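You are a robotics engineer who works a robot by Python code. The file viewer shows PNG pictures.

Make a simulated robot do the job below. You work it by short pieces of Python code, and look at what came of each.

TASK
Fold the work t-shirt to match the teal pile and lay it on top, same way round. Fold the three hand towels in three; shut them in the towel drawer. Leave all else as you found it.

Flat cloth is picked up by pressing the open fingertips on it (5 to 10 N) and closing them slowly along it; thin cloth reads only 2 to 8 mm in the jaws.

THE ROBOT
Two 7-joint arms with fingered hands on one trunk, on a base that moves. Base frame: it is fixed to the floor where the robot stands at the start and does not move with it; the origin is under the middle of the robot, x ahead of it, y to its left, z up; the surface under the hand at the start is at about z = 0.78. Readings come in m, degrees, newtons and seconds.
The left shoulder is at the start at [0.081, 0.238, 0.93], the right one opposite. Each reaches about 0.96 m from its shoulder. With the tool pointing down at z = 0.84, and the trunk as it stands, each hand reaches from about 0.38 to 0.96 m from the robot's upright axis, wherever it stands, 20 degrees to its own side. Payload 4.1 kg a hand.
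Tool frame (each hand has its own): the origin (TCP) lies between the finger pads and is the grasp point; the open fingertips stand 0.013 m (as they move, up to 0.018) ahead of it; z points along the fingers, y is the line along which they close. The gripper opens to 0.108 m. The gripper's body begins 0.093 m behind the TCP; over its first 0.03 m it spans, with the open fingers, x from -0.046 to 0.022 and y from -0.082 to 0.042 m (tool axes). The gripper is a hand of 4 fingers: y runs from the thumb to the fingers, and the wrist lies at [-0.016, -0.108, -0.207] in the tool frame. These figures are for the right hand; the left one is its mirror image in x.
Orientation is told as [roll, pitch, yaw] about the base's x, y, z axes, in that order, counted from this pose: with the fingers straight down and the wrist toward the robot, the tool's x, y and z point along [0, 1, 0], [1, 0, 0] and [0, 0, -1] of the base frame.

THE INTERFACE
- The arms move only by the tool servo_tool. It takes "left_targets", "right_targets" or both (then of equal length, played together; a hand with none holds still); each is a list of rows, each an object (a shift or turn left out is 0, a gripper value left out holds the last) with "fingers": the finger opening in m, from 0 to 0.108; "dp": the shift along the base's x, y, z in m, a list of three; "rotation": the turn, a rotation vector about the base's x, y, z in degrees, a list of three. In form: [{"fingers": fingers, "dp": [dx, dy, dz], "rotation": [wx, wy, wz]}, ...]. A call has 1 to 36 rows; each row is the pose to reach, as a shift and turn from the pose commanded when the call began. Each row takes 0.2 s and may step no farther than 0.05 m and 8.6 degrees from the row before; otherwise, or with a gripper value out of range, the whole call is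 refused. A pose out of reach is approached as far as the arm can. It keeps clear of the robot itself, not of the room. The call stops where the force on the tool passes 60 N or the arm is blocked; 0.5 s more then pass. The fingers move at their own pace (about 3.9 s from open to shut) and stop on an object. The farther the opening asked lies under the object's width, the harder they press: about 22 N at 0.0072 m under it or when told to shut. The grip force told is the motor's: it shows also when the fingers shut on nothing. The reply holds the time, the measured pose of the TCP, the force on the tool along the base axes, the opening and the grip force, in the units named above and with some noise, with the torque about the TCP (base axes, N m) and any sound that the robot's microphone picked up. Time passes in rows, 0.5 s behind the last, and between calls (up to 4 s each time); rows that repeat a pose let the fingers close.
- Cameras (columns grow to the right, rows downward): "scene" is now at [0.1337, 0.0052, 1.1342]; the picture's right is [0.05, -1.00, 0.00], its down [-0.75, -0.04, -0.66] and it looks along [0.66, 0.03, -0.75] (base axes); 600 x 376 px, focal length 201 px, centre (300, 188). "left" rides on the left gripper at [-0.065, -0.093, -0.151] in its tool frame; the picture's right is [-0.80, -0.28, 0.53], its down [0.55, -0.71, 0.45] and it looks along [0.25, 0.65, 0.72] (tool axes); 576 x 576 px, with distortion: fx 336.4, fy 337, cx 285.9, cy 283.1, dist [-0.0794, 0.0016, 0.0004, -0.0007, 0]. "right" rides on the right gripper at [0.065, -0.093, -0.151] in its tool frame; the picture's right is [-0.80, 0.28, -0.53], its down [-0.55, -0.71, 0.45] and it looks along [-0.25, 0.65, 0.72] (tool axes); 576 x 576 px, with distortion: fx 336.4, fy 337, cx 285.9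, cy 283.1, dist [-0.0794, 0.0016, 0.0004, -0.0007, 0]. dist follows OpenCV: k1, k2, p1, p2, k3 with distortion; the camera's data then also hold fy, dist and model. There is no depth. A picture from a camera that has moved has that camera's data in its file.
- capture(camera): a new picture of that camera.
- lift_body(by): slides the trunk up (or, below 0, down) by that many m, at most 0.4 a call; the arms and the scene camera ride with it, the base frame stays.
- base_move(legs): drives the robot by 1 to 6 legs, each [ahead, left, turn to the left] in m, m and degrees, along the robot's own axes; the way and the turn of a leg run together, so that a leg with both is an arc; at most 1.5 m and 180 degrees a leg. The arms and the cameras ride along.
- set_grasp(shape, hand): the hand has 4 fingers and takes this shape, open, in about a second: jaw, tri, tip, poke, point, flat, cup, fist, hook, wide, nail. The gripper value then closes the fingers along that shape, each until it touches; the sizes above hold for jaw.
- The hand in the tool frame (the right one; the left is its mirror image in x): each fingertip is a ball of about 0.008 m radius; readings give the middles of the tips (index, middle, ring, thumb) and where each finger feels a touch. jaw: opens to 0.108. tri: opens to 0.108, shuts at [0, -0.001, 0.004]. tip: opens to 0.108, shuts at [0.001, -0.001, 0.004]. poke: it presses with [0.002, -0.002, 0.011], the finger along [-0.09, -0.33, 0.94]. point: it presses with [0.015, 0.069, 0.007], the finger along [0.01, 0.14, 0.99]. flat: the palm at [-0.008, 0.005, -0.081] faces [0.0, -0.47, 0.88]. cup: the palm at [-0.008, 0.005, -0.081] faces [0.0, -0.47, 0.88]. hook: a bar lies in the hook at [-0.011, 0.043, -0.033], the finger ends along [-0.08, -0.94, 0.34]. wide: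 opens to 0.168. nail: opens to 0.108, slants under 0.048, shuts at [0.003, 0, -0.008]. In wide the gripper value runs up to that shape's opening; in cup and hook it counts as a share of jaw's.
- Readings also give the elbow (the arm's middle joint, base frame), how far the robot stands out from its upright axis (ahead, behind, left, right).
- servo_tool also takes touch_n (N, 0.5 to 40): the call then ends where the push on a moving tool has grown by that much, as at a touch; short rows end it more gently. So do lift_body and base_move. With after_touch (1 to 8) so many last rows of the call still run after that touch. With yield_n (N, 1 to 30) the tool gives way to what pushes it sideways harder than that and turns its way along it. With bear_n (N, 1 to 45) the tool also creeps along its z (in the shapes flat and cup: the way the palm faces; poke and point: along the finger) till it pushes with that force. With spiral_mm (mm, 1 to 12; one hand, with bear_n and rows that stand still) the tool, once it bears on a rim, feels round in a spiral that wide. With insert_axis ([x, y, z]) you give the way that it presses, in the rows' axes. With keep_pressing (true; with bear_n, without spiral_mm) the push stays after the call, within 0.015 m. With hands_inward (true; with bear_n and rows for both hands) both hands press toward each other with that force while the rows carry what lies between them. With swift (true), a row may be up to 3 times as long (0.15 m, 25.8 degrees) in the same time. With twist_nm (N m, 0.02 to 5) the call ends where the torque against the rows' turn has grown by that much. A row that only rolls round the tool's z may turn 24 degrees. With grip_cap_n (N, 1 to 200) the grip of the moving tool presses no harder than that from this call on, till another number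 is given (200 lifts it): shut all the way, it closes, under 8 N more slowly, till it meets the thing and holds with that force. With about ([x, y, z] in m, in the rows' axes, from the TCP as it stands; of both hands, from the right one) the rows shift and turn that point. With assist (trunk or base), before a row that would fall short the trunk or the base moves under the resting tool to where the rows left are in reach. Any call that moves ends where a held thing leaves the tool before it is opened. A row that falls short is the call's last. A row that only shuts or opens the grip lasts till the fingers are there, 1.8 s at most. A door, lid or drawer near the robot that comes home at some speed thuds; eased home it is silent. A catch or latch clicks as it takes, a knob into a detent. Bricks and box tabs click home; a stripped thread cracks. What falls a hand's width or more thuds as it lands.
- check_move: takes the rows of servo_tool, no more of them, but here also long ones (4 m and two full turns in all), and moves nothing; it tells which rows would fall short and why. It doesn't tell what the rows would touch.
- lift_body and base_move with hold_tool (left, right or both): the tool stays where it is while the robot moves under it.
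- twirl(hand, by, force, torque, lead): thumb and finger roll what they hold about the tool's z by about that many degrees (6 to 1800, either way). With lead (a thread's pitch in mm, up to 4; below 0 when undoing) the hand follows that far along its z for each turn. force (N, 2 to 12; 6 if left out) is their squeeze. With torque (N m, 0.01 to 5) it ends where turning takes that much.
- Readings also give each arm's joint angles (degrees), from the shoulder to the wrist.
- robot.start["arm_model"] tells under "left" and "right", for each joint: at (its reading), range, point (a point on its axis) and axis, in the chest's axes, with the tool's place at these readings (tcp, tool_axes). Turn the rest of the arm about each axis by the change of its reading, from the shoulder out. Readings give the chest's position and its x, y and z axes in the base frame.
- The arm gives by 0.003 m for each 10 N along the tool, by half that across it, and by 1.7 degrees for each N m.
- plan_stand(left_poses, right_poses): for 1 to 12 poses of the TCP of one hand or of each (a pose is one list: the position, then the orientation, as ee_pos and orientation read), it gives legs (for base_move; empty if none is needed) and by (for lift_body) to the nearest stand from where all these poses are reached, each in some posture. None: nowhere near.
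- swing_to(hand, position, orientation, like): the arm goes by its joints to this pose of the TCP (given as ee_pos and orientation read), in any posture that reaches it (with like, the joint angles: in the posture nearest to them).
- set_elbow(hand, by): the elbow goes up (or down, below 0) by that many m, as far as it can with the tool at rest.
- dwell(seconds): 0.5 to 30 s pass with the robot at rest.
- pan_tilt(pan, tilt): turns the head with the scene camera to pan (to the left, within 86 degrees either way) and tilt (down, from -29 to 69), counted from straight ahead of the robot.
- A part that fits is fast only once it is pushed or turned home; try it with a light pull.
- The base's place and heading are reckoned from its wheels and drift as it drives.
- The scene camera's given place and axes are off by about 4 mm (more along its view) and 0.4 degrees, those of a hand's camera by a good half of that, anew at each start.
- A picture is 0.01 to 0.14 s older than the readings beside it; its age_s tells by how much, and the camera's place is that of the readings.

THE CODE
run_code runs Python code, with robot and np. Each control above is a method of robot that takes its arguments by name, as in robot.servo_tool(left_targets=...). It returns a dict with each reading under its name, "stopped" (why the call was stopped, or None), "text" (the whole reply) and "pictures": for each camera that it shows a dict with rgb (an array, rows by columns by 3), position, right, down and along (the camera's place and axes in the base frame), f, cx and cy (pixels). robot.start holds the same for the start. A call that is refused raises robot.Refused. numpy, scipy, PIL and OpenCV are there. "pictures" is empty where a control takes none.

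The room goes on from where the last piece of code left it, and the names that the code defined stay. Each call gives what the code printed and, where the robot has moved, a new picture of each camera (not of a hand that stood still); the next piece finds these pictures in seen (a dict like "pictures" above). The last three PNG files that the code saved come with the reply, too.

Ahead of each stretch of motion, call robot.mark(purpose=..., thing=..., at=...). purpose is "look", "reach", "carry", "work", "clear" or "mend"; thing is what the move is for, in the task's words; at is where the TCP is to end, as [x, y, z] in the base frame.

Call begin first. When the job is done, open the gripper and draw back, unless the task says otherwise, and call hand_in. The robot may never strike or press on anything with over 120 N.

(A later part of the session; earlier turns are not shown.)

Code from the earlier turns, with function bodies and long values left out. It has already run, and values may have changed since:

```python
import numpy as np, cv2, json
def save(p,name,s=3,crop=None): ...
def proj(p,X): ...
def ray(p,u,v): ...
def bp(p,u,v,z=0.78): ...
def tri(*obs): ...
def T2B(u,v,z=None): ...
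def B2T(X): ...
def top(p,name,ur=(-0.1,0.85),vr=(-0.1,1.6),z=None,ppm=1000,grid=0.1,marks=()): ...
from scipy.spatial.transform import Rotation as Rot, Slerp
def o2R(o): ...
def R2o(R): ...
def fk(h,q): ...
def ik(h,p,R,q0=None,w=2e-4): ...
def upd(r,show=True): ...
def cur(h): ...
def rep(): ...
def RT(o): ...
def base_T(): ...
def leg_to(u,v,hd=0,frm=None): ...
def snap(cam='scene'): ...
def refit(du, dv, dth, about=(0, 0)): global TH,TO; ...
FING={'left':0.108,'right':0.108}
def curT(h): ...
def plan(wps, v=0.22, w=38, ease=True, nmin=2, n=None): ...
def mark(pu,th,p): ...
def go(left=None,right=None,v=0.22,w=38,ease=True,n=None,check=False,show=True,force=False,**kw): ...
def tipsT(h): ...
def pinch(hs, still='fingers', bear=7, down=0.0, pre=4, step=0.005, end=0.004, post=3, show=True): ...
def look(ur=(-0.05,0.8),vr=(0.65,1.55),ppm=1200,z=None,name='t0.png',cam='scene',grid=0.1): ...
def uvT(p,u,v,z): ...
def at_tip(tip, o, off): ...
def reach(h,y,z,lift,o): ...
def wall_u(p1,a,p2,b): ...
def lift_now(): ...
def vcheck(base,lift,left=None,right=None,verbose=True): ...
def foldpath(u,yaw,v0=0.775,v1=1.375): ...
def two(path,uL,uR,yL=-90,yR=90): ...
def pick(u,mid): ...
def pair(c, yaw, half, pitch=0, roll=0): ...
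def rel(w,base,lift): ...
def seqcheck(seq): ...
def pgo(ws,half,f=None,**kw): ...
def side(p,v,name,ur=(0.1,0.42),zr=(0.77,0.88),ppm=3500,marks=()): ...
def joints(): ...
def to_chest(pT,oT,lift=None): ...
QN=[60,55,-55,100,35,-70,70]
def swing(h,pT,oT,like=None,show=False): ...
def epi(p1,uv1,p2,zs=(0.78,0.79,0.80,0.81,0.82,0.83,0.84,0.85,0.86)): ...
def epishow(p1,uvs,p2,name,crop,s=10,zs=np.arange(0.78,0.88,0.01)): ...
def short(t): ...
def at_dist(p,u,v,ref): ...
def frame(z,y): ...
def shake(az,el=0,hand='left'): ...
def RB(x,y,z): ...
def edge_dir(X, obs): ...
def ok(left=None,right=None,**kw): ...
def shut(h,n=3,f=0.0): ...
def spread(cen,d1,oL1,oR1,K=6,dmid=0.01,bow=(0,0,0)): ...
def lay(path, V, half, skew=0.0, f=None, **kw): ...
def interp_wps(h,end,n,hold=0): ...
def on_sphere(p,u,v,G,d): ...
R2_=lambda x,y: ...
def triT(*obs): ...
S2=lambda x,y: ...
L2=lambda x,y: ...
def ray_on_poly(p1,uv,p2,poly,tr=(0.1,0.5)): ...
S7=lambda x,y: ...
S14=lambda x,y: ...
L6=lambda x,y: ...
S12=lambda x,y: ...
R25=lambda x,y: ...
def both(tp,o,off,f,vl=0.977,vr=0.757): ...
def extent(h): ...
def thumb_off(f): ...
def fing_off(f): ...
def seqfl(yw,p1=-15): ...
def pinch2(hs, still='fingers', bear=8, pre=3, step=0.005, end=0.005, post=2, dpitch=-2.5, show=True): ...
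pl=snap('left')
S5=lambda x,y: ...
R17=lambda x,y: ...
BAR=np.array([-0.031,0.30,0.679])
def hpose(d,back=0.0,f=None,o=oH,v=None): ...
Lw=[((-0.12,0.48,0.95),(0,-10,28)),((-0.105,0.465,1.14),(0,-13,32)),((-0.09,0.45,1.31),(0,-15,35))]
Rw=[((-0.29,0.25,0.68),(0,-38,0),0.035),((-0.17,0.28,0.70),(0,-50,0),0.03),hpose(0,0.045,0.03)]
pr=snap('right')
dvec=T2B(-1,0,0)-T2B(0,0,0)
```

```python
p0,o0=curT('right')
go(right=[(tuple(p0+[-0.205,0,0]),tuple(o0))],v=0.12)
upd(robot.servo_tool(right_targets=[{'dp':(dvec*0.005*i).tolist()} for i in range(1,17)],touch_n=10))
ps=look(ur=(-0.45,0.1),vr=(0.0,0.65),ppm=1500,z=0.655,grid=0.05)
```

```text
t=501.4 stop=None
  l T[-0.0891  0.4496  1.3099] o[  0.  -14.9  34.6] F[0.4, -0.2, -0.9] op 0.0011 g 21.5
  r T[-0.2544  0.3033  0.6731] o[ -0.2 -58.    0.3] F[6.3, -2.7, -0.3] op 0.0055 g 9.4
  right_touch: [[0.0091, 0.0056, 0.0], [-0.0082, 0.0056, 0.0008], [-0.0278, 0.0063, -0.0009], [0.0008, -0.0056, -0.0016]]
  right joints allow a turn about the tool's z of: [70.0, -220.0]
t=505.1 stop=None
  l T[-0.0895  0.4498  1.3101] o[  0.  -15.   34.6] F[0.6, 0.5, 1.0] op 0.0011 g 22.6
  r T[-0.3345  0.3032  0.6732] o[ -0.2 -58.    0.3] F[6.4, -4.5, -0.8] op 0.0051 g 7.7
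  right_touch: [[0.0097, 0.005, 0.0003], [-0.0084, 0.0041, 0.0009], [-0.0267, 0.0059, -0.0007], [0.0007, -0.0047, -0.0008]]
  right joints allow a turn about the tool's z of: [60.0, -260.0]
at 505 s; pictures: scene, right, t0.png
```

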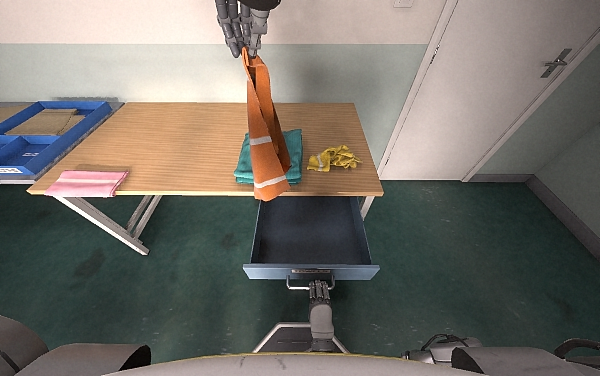

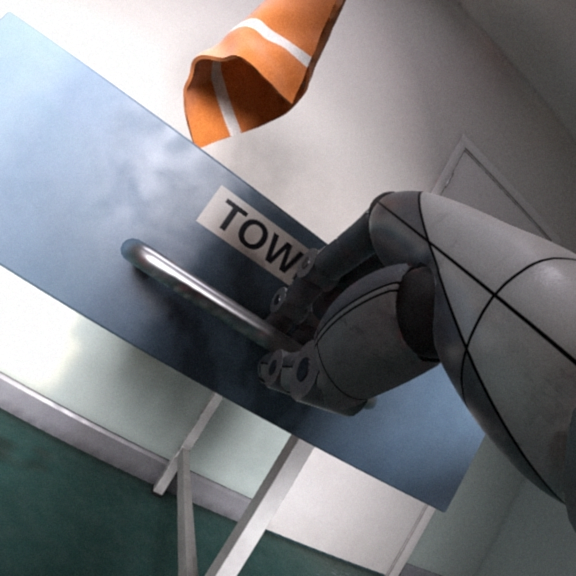

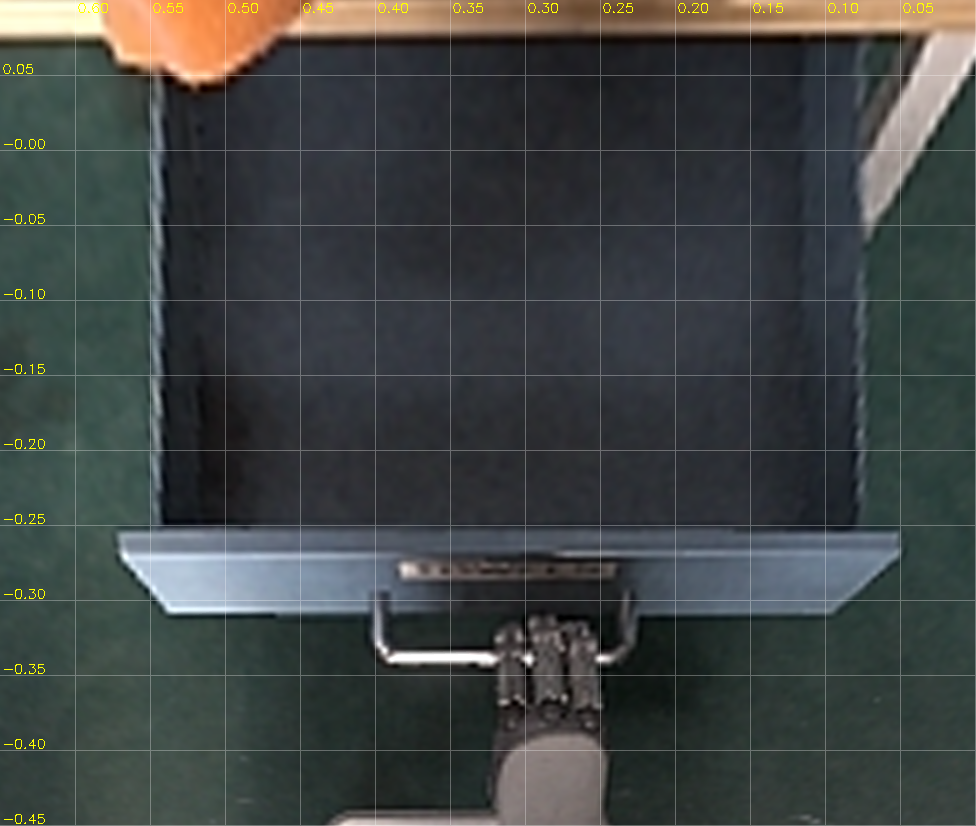

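```python
ps=snap('scene');pl=snap('left');pr=snap('right')
save(ps,'s.png',6.5,crop=(225,40,315,210));save(pl,'l.png',4,crop=(260,320,576,576));save(pr,'r.png',5,crop=(170,0,370,160))
```

```text
at 505 s; pictures: s.png, l.png, r.png
```

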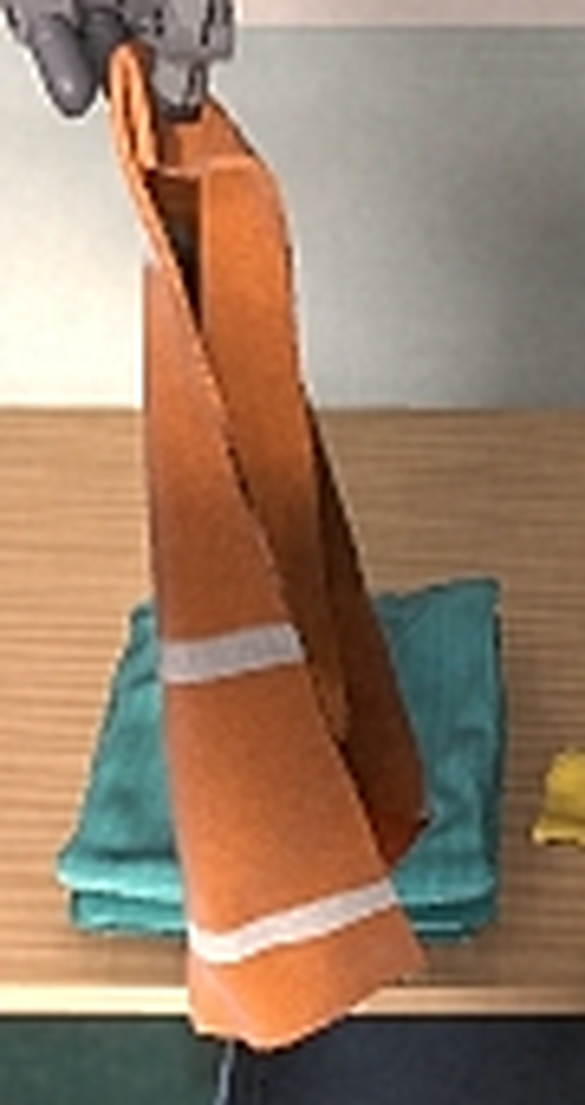

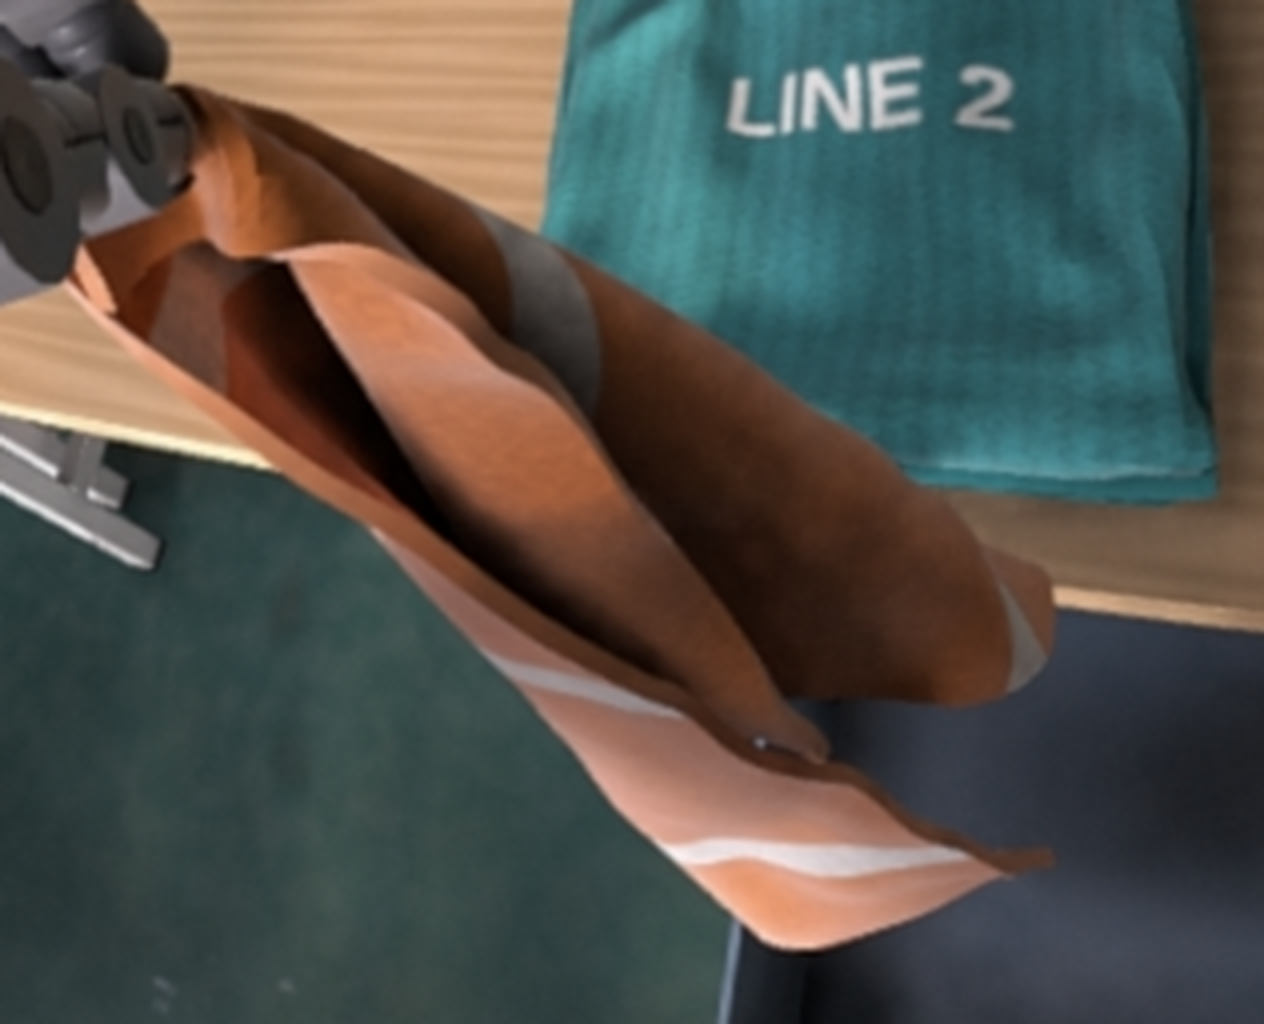

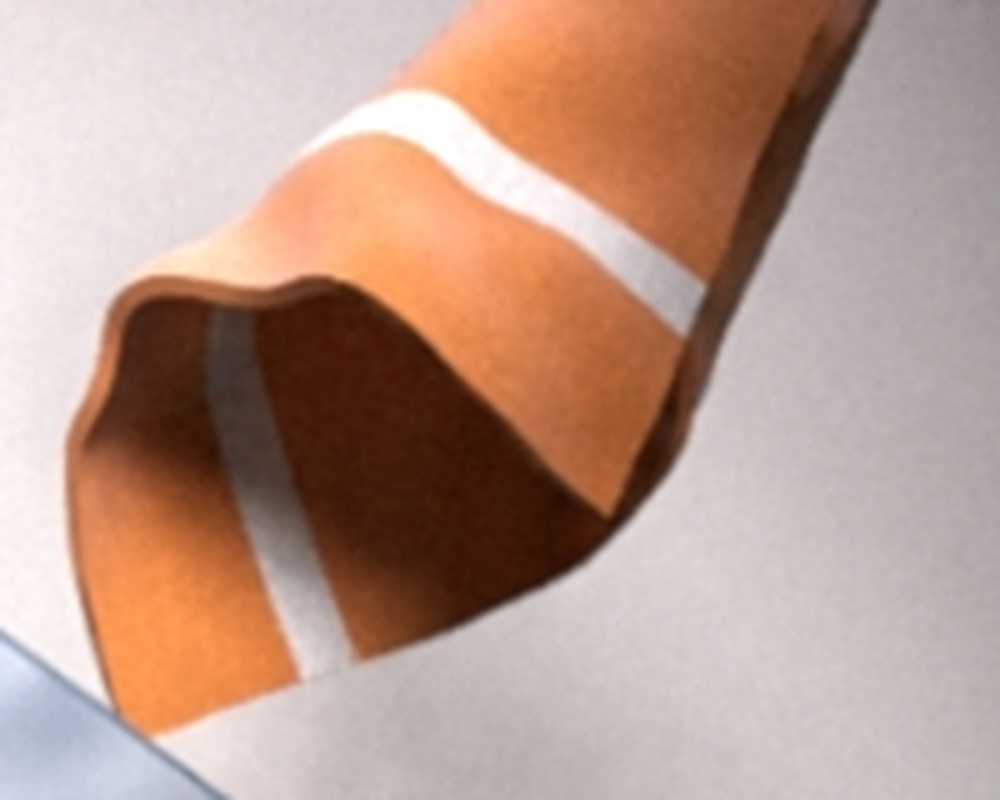

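```python
S65=lambda x,y:(225+x/6.5,40+y/6.5);L4=lambda x,y:(260+x/4,320+y/4);R5=lambda x,y:(170+x/5,y/5)
print('B',triT((ps,*S65(345,738)),(pl,*L4(826,755))))
print('long edge mid stripe',triT((ps,*S65(298,640)),(pl,*L4(682,712))))
print('long edge last stripe',triT((ps,*S65(393,890)),(pl,*L4(975,855)),(pr,*R5(697,310))))
print('D',triT((ps,*S65(425,968)),(pl,*L4(1052,857)),(pr,*R5(610,517))))
print('lobe',triT((ps,*S65(428,818)),(pl,*L4(1030,680))))
edge=[S65(*a) for a in[(255,162),(280,195),(293,260),(298,350),(305,430),(316,490),(320,570),(335,660),(347,720),(345,740)]]
for a in [(380,255),(470,315),(545,385),(600,450),(680,560),(760,665),(815,735)]:
    e,t_,X=ray_on_poly(pl,L4(*a),ps,edge);print(a,round(e,2),round(t_,3),X.round(3),round(np.linalg.norm(X-curT('left')[0]),3))
edge2=[S65(*a) for a in[(150,230),(185,310),(225,430),(262,540),(298,640),(345,770),(393,890)]]
for a in [(370,515),(500,600),(600,665),(760,760),(880,805)]:
    e,t_,X=ray_on_poly(pl,L4(*a),ps,edge2,tr=(0.1,0.6));print('long',a,round(e,2),round(t_,3),X.round(3))
print(B2T(pl['position']))
```

```text
B (array([-0.1141,  0.4116,  1.0862]), array([0.0002, 0.0002]))
long edge mid stripe (array([-0.1195,  0.4246,  1.1381]), array([0., 0.]))
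long edge last stripe (array([-0.12  ,  0.3964,  1.0039]), array([0.0012, 0.0018, 0.0013]))
D (array([-0.1125,  0.385 ,  0.9431]), array([0.0034, 0.004 , 0.0023]))
lobe (array([-0.0762,  0.3838,  1.0056]), array([0.0015, 0.0015]))
(380, 255) 0.08 0.188 [-0.095  0.419  1.285] 0.039
(470, 315) 0.02 0.201 [-0.094  0.415  1.267] 0.056
(545, 385) 0.03 0.226 [-0.093  0.416  1.238] 0.079
(600, 450) 0.03 0.247 [-0.094  0.417  1.214] 0.102
(680, 560) 0.03 0.279 [-0.1    0.415  1.176] 0.139
(760, 665) 0.03 0.321 [-0.107  0.414  1.129] 0.185
(815, 735) 0.01 0.349 [-0.112  0.411  1.098] 0.217
long (370, 515) 0.03 0.236 [-0.116  0.443  1.235]
long (500, 600) 0.04 0.264 [-0.117  0.436  1.198]
long (600, 665) 0.05 0.289 [-0.119  0.43   1.167]
long (760, 760) 0.02 0.341 [-0.121  0.418  1.107]
long (880, 805) 0.03 0.394 [-0.117  0.408  1.05 ]
[-0.1587  0.3221  1.4322]
at 505 s; pictures: none, as the robot has not moved
```

```python
oR=shake(72,-12,'right');tR=np.array([np.cos(np.radians(72)),np.sin(np.radians(72)),0])
Hm=np.array([-0.094,0.417,1.222])
pre=tuple(Hm-0.055*tR)
p0,o0=curT('right');R=o2R(o0)
Rw=[(tuple(p0-R[:,2]*0.035+[0,0,0.008]),tuple(o0),0.03),((-0.36,0.27,0.80),(5,-55,5),0.03),((-0.25,0.27,1.02),shake(35,-25,'right'),0.028),((-0.15,0.32,1.19),shake(62,-15,'right'),0.026),(pre,oR,0.026)]
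mark('clear','towel drawer',Rw[0][0])
go(right=[(tuple(p0),tuple(o0),0.03)],n=4,ease=False,show=False)
mark('reach','orange hand towel',pre)
go(right=Rw,v=0.22);joints()
ps=snap('scene');pl=snap('left');pr=snap('right');save(pr,'r.png',1.7)
```

```text
Traceback (most recent call last):
  File "code168", line 9, in <module>
    go(right=Rw,v=0.22);joints()
    ~~^^^^^^^^^^^^^^^^^
  File "code10", line 8, in go
    if 'short' in txt and not force: raise RuntimeError(txt)
                                     ^^^^^^^^^^^^^^^^^^^^^^^
RuntimeError: right hand would fall short: row 15, 16, 17, 18, 19, 20, 21, 22, 23, 24, 25, 26, 27 (row 15: the arm would meet the robot's body; short by 0.018 m and 7.0 degrees; another posture of the arm reaches the last pose; with assist the robot looks for a place from which the rows are in reach)
at 508 s; pictures: scene, right
```

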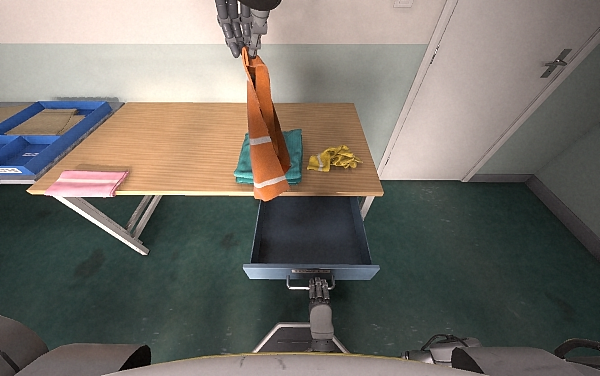

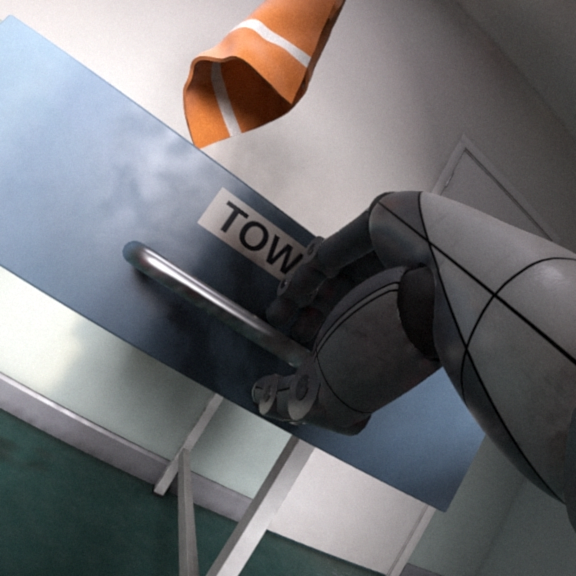

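```python
joints()
p0,o0=curT('right');R=o2R(o0)
w0=(tuple(p0-R[:,2]*0.03+[0,0,0.008]),tuple(o0),0.03)
cands={
'a':[w0,((-0.35,0.27,0.79),(0,-45,8),0.03),((-0.22,0.24,0.88),(15,-35,25),0.03),((-0.13,0.26,1.05),(45,-15,10),0.028),((-0.12,0.32,1.19),shake(65,-20,'right'),0.026),(pre,oR,0.026)],
'b':[w0,((-0.35,0.27,0.79),(0,-45,8),0.03),((-0.22,0.24,0.87),(10,-30,10),0.03),((-0.13,0.26,1.05),(40,-10,-10),0.028),((-0.12,0.32,1.19),(65,0,-16),0.026),(pre,oR,0.026)],
'c':[w0,((-0.35,0.27,0.79),(0,-45,0),0.03),((-0.20,0.24,0.87),(20,-30,-5),0.03),((-0.12,0.26,1.05),(55,-10,-15),0.028),((-0.12,0.32,1.19),(75,0,-18),0.026),(pre,oR,0.026)]}
print(oR)
for k,c in cands.items(): print(k);go(right=c,v=0.22,check=True)
q,e=ik('right',*to_chest(pre,oR),QN);print(q.round(),e)
```

```text
left [131.0, 52.1, -93.5, 124.2, 86.6, -101.1, 125.0] elbow [-0.3216  0.7027  1.529 ]
right [6.9, 21.0, -97.4, 74.5, -85.5, -98.1, 126.8] elbow [-0.5398  0.005   0.864 ]
(np.float64(78.00000000000001), np.float64(1.2722218725854067e-14), np.float64(-17.999999999999993))
a
23 right hand would fall short: row 19, 20, 21, 22 (row 19: joint 4, 7 at its end (1 is at the shoulder); short by 0.019 m and 6.0 degrees; another posture of the arm reaches the last pose; with assist the robot looks for a place from which the rows are in reach)
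b
20 right hand would fall short: row 16, 17, 18 (row 16: joint 4, 7 at its end (1 is at the shoulder); short by 0.031 m and 5.0 degrees; another posture of the arm reaches the last pose; with assist the robot looks for a place from which the rows are in reach)
c
20 right hand would fall short: row 18 (row 18: joint 4, 7 at its end (1 is at the shoulder); short by 0.026 m and 2.0 degrees; another posture of the arm reaches the last pose; with assist the robot looks for a place from which the rows are in reach)
[ 66.  57. -71. 142.  -1. -64. 169.] 0.00032200520880378393
at 508 s; pictures: scene
```

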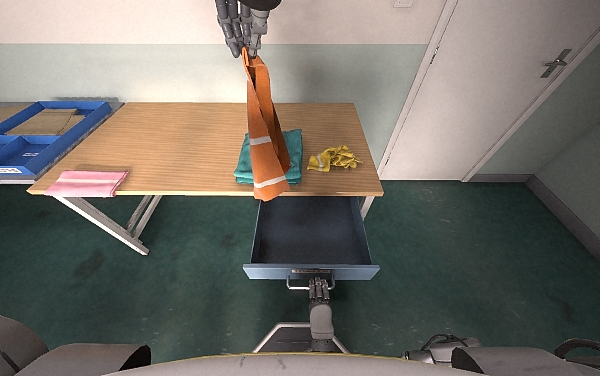

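```python
G0,oG0=curT('left');B0=np.array([-0.114,0.4116,1.086]);Hm0=np.array([-0.094,0.417,1.222])
def cand(G,dy,el=-12):
    Rz=Rot.from_euler('z',dy,degrees=True).as_matrix();H=np.array(G)+Rz@(Hm0-G0);B=np.array(G)+Rz@(B0-G0);t=72+dy
    d=np.array([np.cos(np.radians(t)),np.sin(np.radians(t)),0]);o=shake(t,el,'right');oL=(0,-15,35+dy)
    Rw=[w0,((-0.35,0.27,0.79),(0,-45,0),0.03),((-0.20,0.24,0.87),(20,-30,-5),0.03),(tuple(H-0.16*d-[0,0,0.16]),(55,-10,t-87),0.028),(tuple(H-0.055*d),o,0.026),(tuple(H+0.025*d),o,0.026),(tuple(B+0.022*d+[0,0,0.02]),o,0.026)]
    Lw=interp_wps('left',(G,oL),4)+[(G,oL)]*3
    return Lw,Rw
for G,dy in [((-0.02,0.45,1.35),0),((-0.03,0.45,1.35),-25),((-0.06,0.47,1.33),-30),((-0.03,0.45,1.35),20),((-0.06,0.47,1.33),25)]:
    Lw,Rw=cand(G,dy);print(G,dy);go(Lw,Rw,v=0.25,check=True)
    for w in Rw[4:]:
        q,e=ik('right',*to_chest(w[0],w[1]),[40,40,-70,130,-30,-60,130]);print('   ',q.round(),round(e,4))
```

```text
(-0.02, 0.45, 1.35) 0
26 every row is in reach
    [ 45.  20. -26. 132.  18. -77. 114.] 0.0
    [ 51.  13. -32. 121.  11. -74. 116.] 0.0
    [ 34.  12. -37. 123.   1. -63. 112.] 0.0
(-0.03, 0.45, 1.35) -25
28 right hand would fall short: row 16, 17, 18, 19, 20, 21 (row 16: the arm would meet the robot's body; short by 0.034 m and 6.0 degrees; another posture of the arm reaches the last pose; with assist the robot looks for a place from which the rows are in reach)
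    [  45.   -4.  -35.  131.  -26. -101.  110.] 0.0
    [ 51.  -2. -38. 117. -23. -94. 121.] 0.0
    [ 33.  -1. -46. 117. -34. -81. 125.] 0.0
(-0.06, 0.47, 1.33) -30
29 every row is in reach
    [  41.  -11.  -43.  129.  -40. -103.  111.] 0.0
    [ 48.  -7. -43. 116. -34. -98. 123.] 0.0
    [ 30.  -6. -52. 114. -45. -85. 129.] 0.0
(-0.03, 0.45, 1.35) 20
27 every row is in reach
    [ 48.  32. -22. 122.  51. -57.  99.] 0.0
    [ 52.  23. -29. 118.  40. -58. 104.] 0.0
    [ 38.  23. -33. 121.  34. -50.  97.] 0.0
(-0.06, 0.47, 1.33) 25
27 every row is in reach
    [ 49.  38. -30. 123.  53. -48. 101.] 0.0
    [ 51.  23. -31. 120.  42. -56. 102.] 0.0
    [ 36.  24. -36. 122.  37. -46.  95.] 0.0
at 508 s; pictures: scene
```

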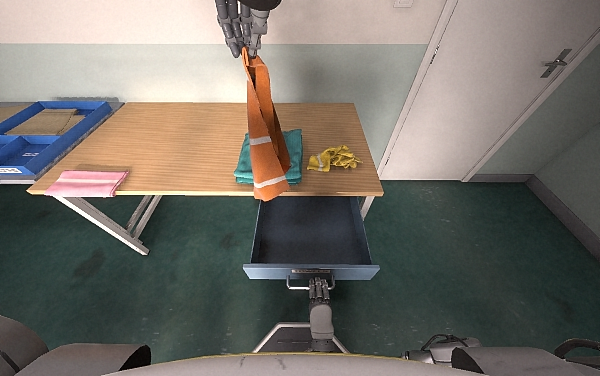

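```python
Lw,Rw=cand((-0.02,0.45,1.35),0)
mark('reach','orange hand towel',Rw[4][0])
go(Lw[:5],Rw[:5],v=0.22);joints()
```

```text
t=513.4 stop=None
  l T[-0.0207  0.4507  1.3497] o[  0.  -14.9  35.2] F[0.1, -0.1, 0.4] op 0.0011 g 21.7
  r T[-0.0407  0.364   1.2617] o[ 77.7   0.2 -17.8] F[0.6, -0.4, -0.4] op 0.0283 g 0.0
  left joints allow a turn about the tool's z of: [180.0, -90.0]
  right joints allow a turn about the tool's z of: [70.0, -360.0]
left [129.7, 49.2, -94.4, 109.0, 83.1, -99.3, 113.0] elbow [-0.3082  0.6866  1.524 ]
right [56.7, 45.5, -46.2, 132.9, 16.3, -63.5, 143.3] elbow [-0.2626 -0.0887  1.123 ]
at 513 s; pictures: scene, right, left
```

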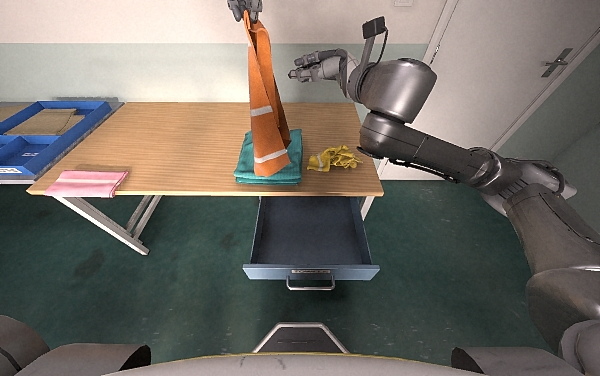

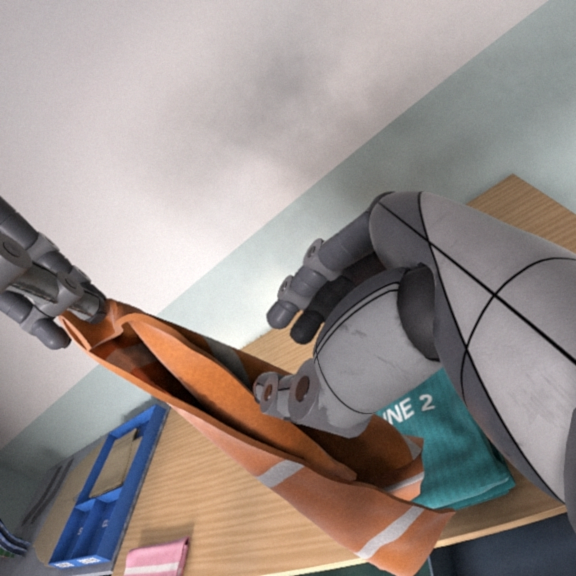

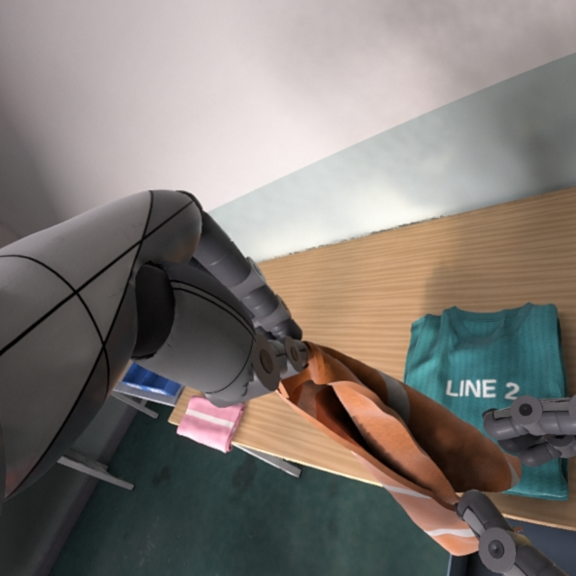

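```python
ps=snap('scene');pl=snap('left');pr=snap('right')
save(ps,'s.png',6.5,crop=(225,25,335,185));save(pl,'l.png',3.5,crop=(260,300,576,576));save(pr,'r.png',1.8)
```

```text
at 515 s; pictures: s.png, l.png, r.png
```

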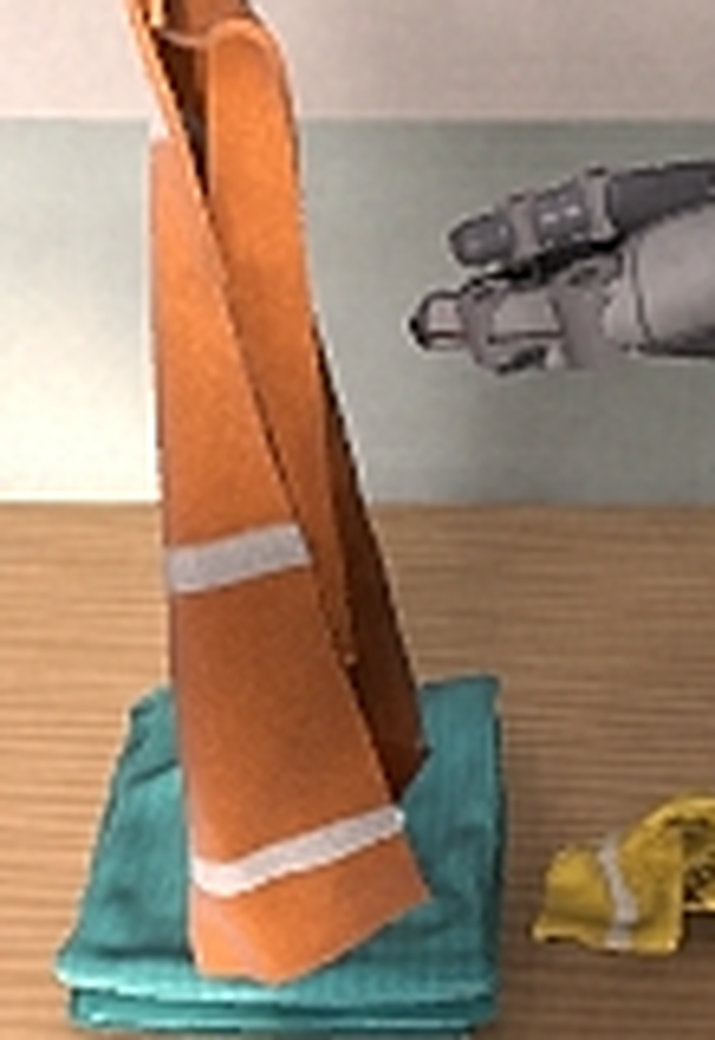

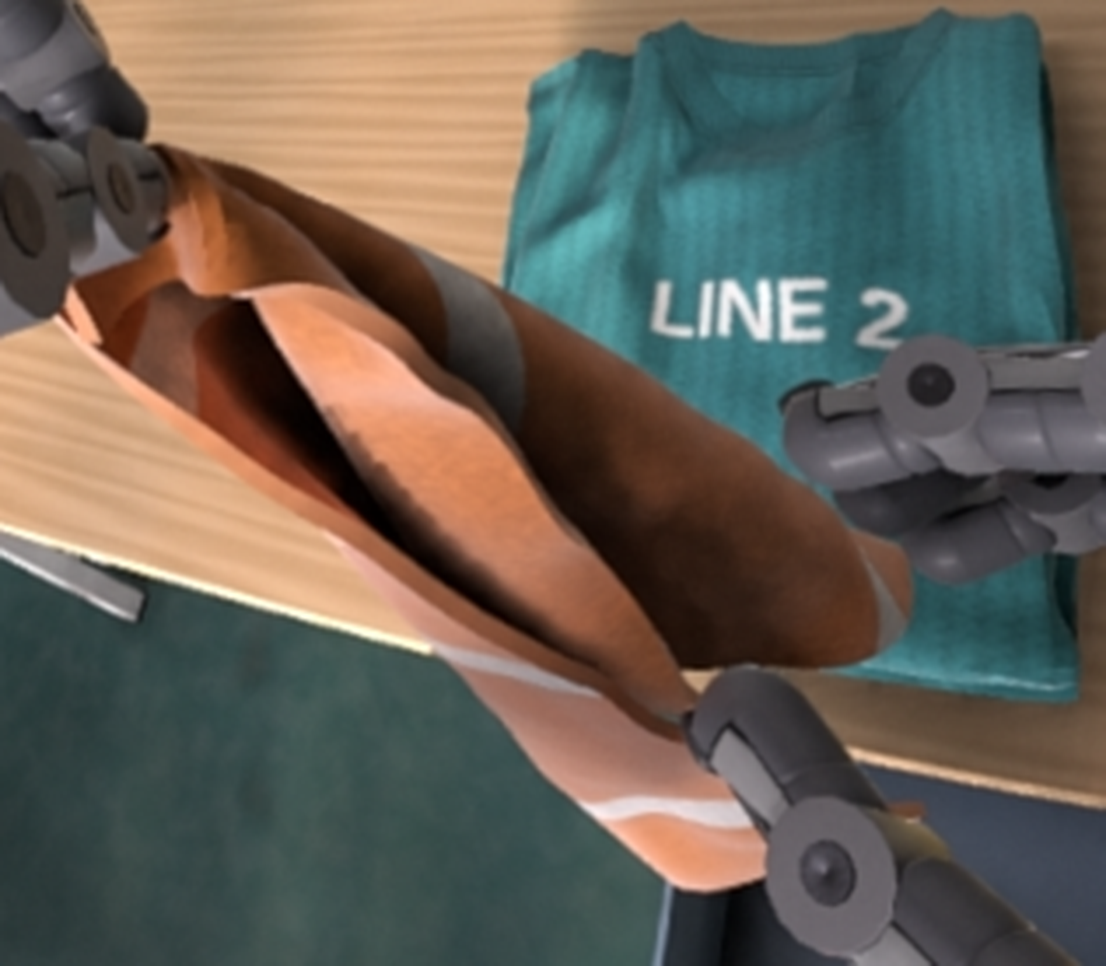

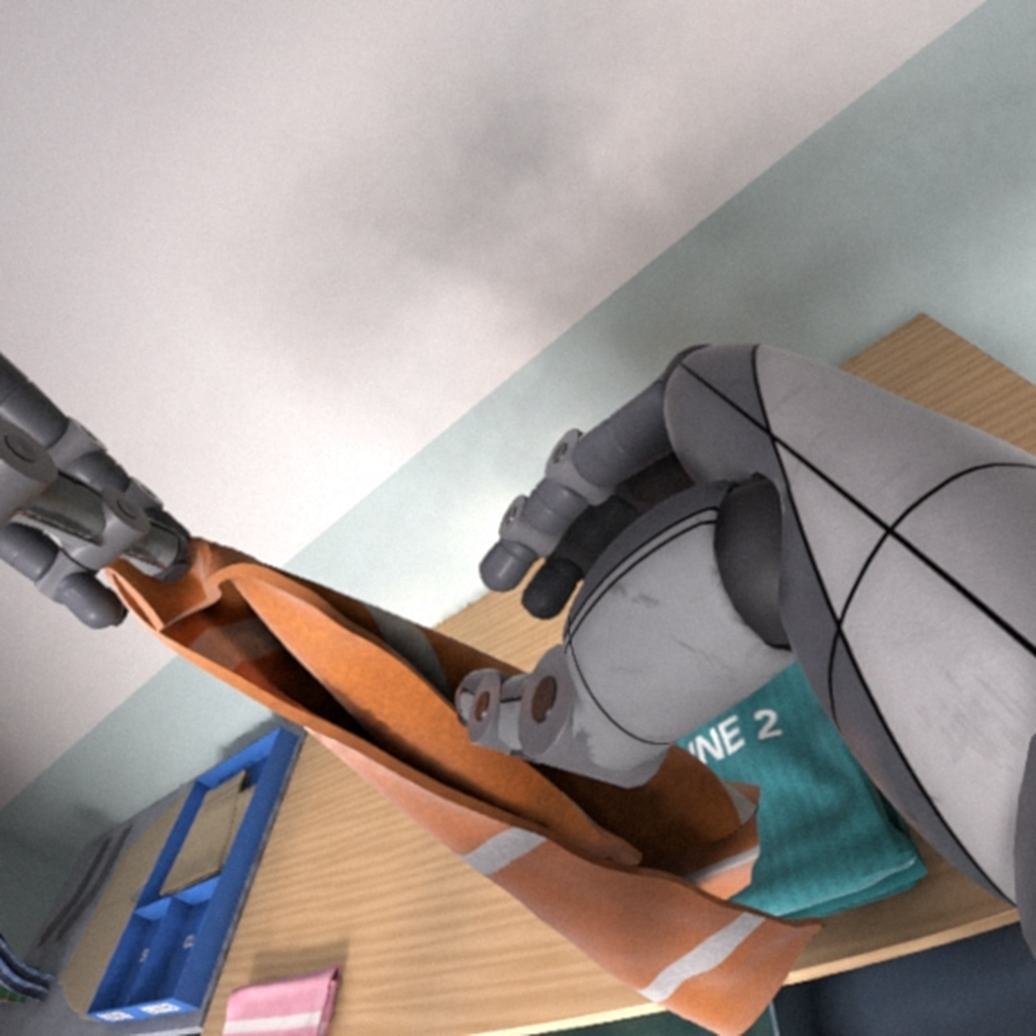

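```python
S65=lambda x,y:(225+x/6.5,25+y/6.5);L35=lambda x,y:(260+x/3.5,300+y/3.5);R18=lambda x,y:(x/1.8,y/1.8)
Bc,e=triT((ps,*S65(351,662)),(pr,*R18(640,860)));print('B',Bc,e)
edge=[S65(*a) for a in[(250,25),(283,65),(297,140),(303,230),(312,320),(326,400),(332,480),(342,570),(350,640),(351,665)]]
for a in [(300,590),(360,632),(410,668),(450,705),(540,772),(590,820),(630,848)]:
    e,t_,X=ray_on_poly(pr,R18(*a),ps,edge);print(a,round(e,2),round(t_,3),X.round(3))
edge2=[S65(*a) for a in[(160,110),(205,220),(250,370),(285,470),(308,550),(350,680),(402,815)]]
for a in [(305,715),(400,770),(480,808),(560,838),(660,872)]:
    e,t_,X=ray_on_poly(pr,R18(*a),ps,edge2,tr=(0.1,0.6));print('long',a,round(e,2),round(t_,3),X.round(3))
print('lobe stripe top',triT((pl,*L35(420,252)),(pr,*R18(380,612))))
print('lobe bottom',triT((pl,*L35(890,640)),(pr,*R18(745,812)),(ps,*S65(426,752))))
edge3=[S65(*a) for a in[(210,40),(208,150),(215,230)]]
for a in [(250,605),(290,660)]:
    e,t_,X=ray_on_poly(pr,R18(*a),ps,edge3,tr=(0.1,0.6));print('inner fold',a,round(e,2),round(t_,3),X.round(3))
print(tipsT('right'))
```

```text
B [-0.0453  0.4112  1.1219] [0.0003 0.0003]
(300, 590) 0.04 0.216 [-0.025  0.416  1.308]
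(360, 632) 0.0 0.224 [-0.025  0.417  1.282]
(410, 668) 0.0 0.234 [-0.025  0.417  1.258]
(450, 705) 0.05 0.239 [-0.03   0.415  1.238]
(540, 772) 0.01 0.266 [-0.033  0.414  1.187]
(590, 820) 0.02 0.282 [-0.041  0.412  1.156]
(630, 848) 0.03 0.302 [-0.042  0.412  1.128]
long (305, 715) 0.05 0.233 [-0.046  0.444  1.278]
long (400, 770) 0.04 0.242 [-0.05   0.436  1.239]
long (480, 808) 0.05 0.254 [-0.052  0.428  1.205]
long (560, 838) 0.01 0.278 [-0.049  0.422  1.164]
long (660, 872) 0.03 0.317 [-0.045  0.411  1.106]
lobe stripe top (array([0.0117, 0.4406, 1.2654]), array([0.0019, 0.0019]))
lobe bottom (array([-0.0002,  0.3877,  1.0446]), array([0.002 , 0.0022, 0.0036]))
inner fold (250, 605) 0.01 0.238 [-0.02   0.443  1.314]
inner fold (290, 660) 0.03 0.239 [-0.029  0.445  1.291]
[[-0.0197  0.3626  1.2685]
 [-0.0203  0.3592  1.2514]
 [-0.0227  0.3515  1.2351]
 [-0.0612  0.3721  1.2603]]
at 515 s; pictures: none, as the robot has not moved
```

```python
oR=shake(86,-12,'right')
Rw=[((-0.0285,0.392,1.258),oR,0.016),((-0.0265,0.412,1.256),oR,0.016),((-0.026,0.435,1.253),oR,0.016)]
mark('reach','orange hand towel',(-0.04,0.433,1.143))
go(right=Rw,v=0.06,w=22);print(tipsT('right'))
pl=snap('left');pr=snap('right');save(pl,'l.png',3.5,crop=(260,300,576,576));save(pr,'r.png',3,crop=(130,230,450,530))
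```

```text
t=517.2 stop=None
  l T[-0.0206  0.4509  1.3498] o[  0.  -14.9  35.2] F[0.4, 1.0, 2.1] op 0.0011 g 22.4
  r T[-0.0261  0.4352  1.2534] o[78.3 -0.2 -4.3] F[1.3, -2.3, -1.1] op 0.0158 g 0.0
  right joints allow a turn about the tool's z of: [80.0, -360.0]
[[-0.0101  0.4395  1.2623]
 [-0.0107  0.4362  1.2442]
 [-0.0101  0.4285  1.2273]
 [-0.0414  0.4393  1.2524]]
at 517 s; pictures: scene, right, l.png, r.png
```

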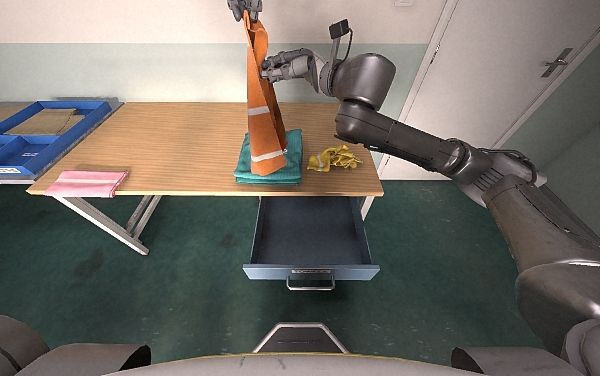

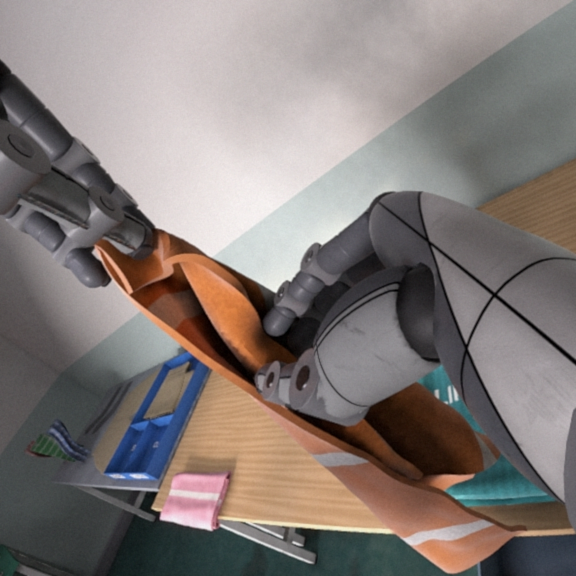

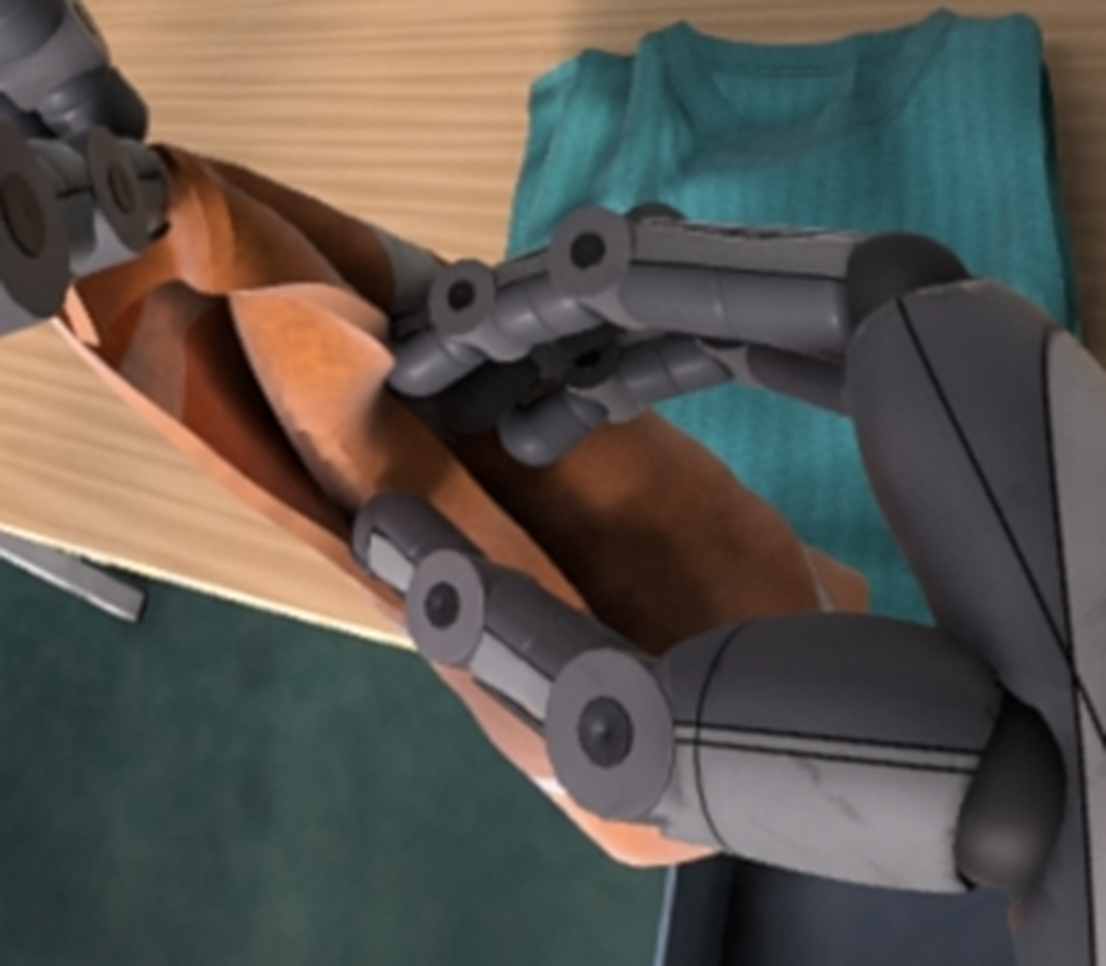

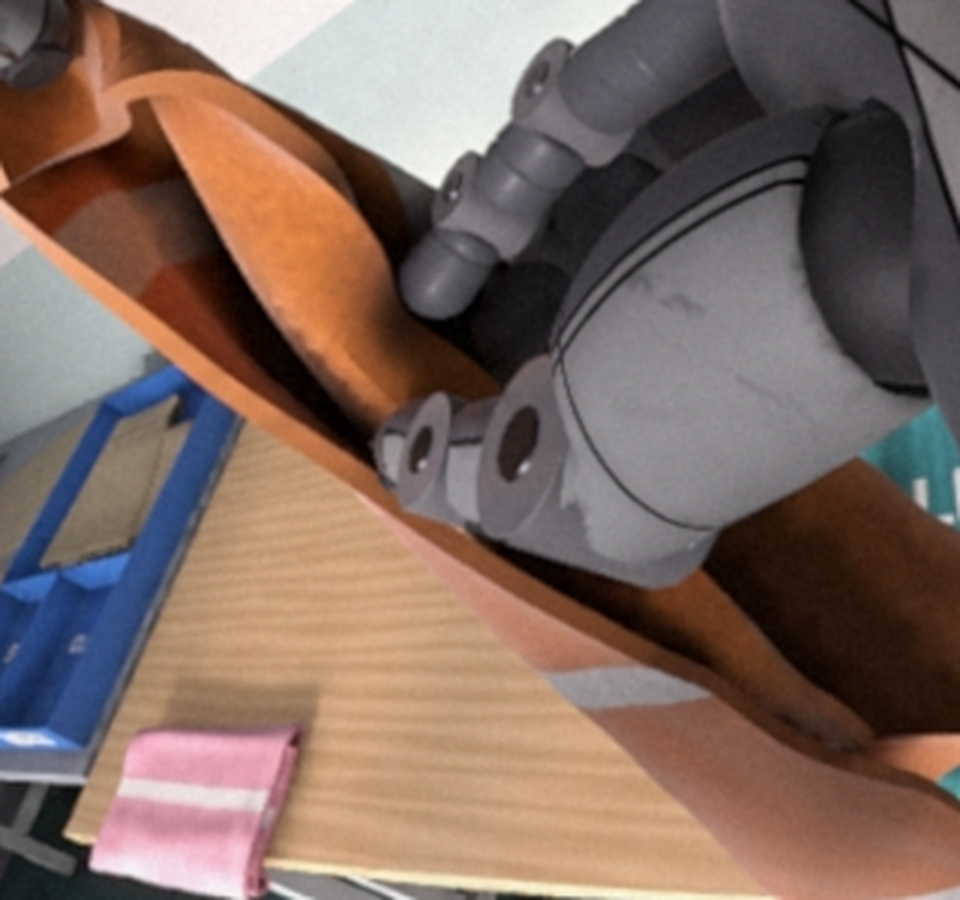

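```python
Rw=[((-0.031,0.434,1.20),oR,0.016),((-0.039,0.434,1.143),oR,0.016)]
go(right=Rw,v=0.07,w=22);print(tipsT('right'))
pl=snap('left');pr=snap('right');ps=snap('scene');save(pl,'l.png',5,crop=(380,400,576,576));save(pr,'r.png',4,crop=(170,250,410,490));save(ps,'s.png',10,crop=(235,85,325,160))
```

```text
t=523.9 stop=None
  l T[-0.0206  0.4509  1.3497] o[  0.  -14.9  35.2] F[0.9, 0.1, 1.9] op 0.0011 g 21.3
  r T[-0.0391  0.4345  1.1426] o[78.   0.2 -3.9] F[0.2, 0.5, 0.0] op 0.0158 g 0.0
  right joints allow a turn about the tool's z of: [90.0, -360.0]
[[-0.0231  0.439   1.1514]
 [-0.0238  0.4356  1.1333]
 [-0.0232  0.4278  1.1164]
 [-0.0545  0.4384  1.1417]]
at 524 s; pictures: scene, right, l.png, r.png, s.png
```

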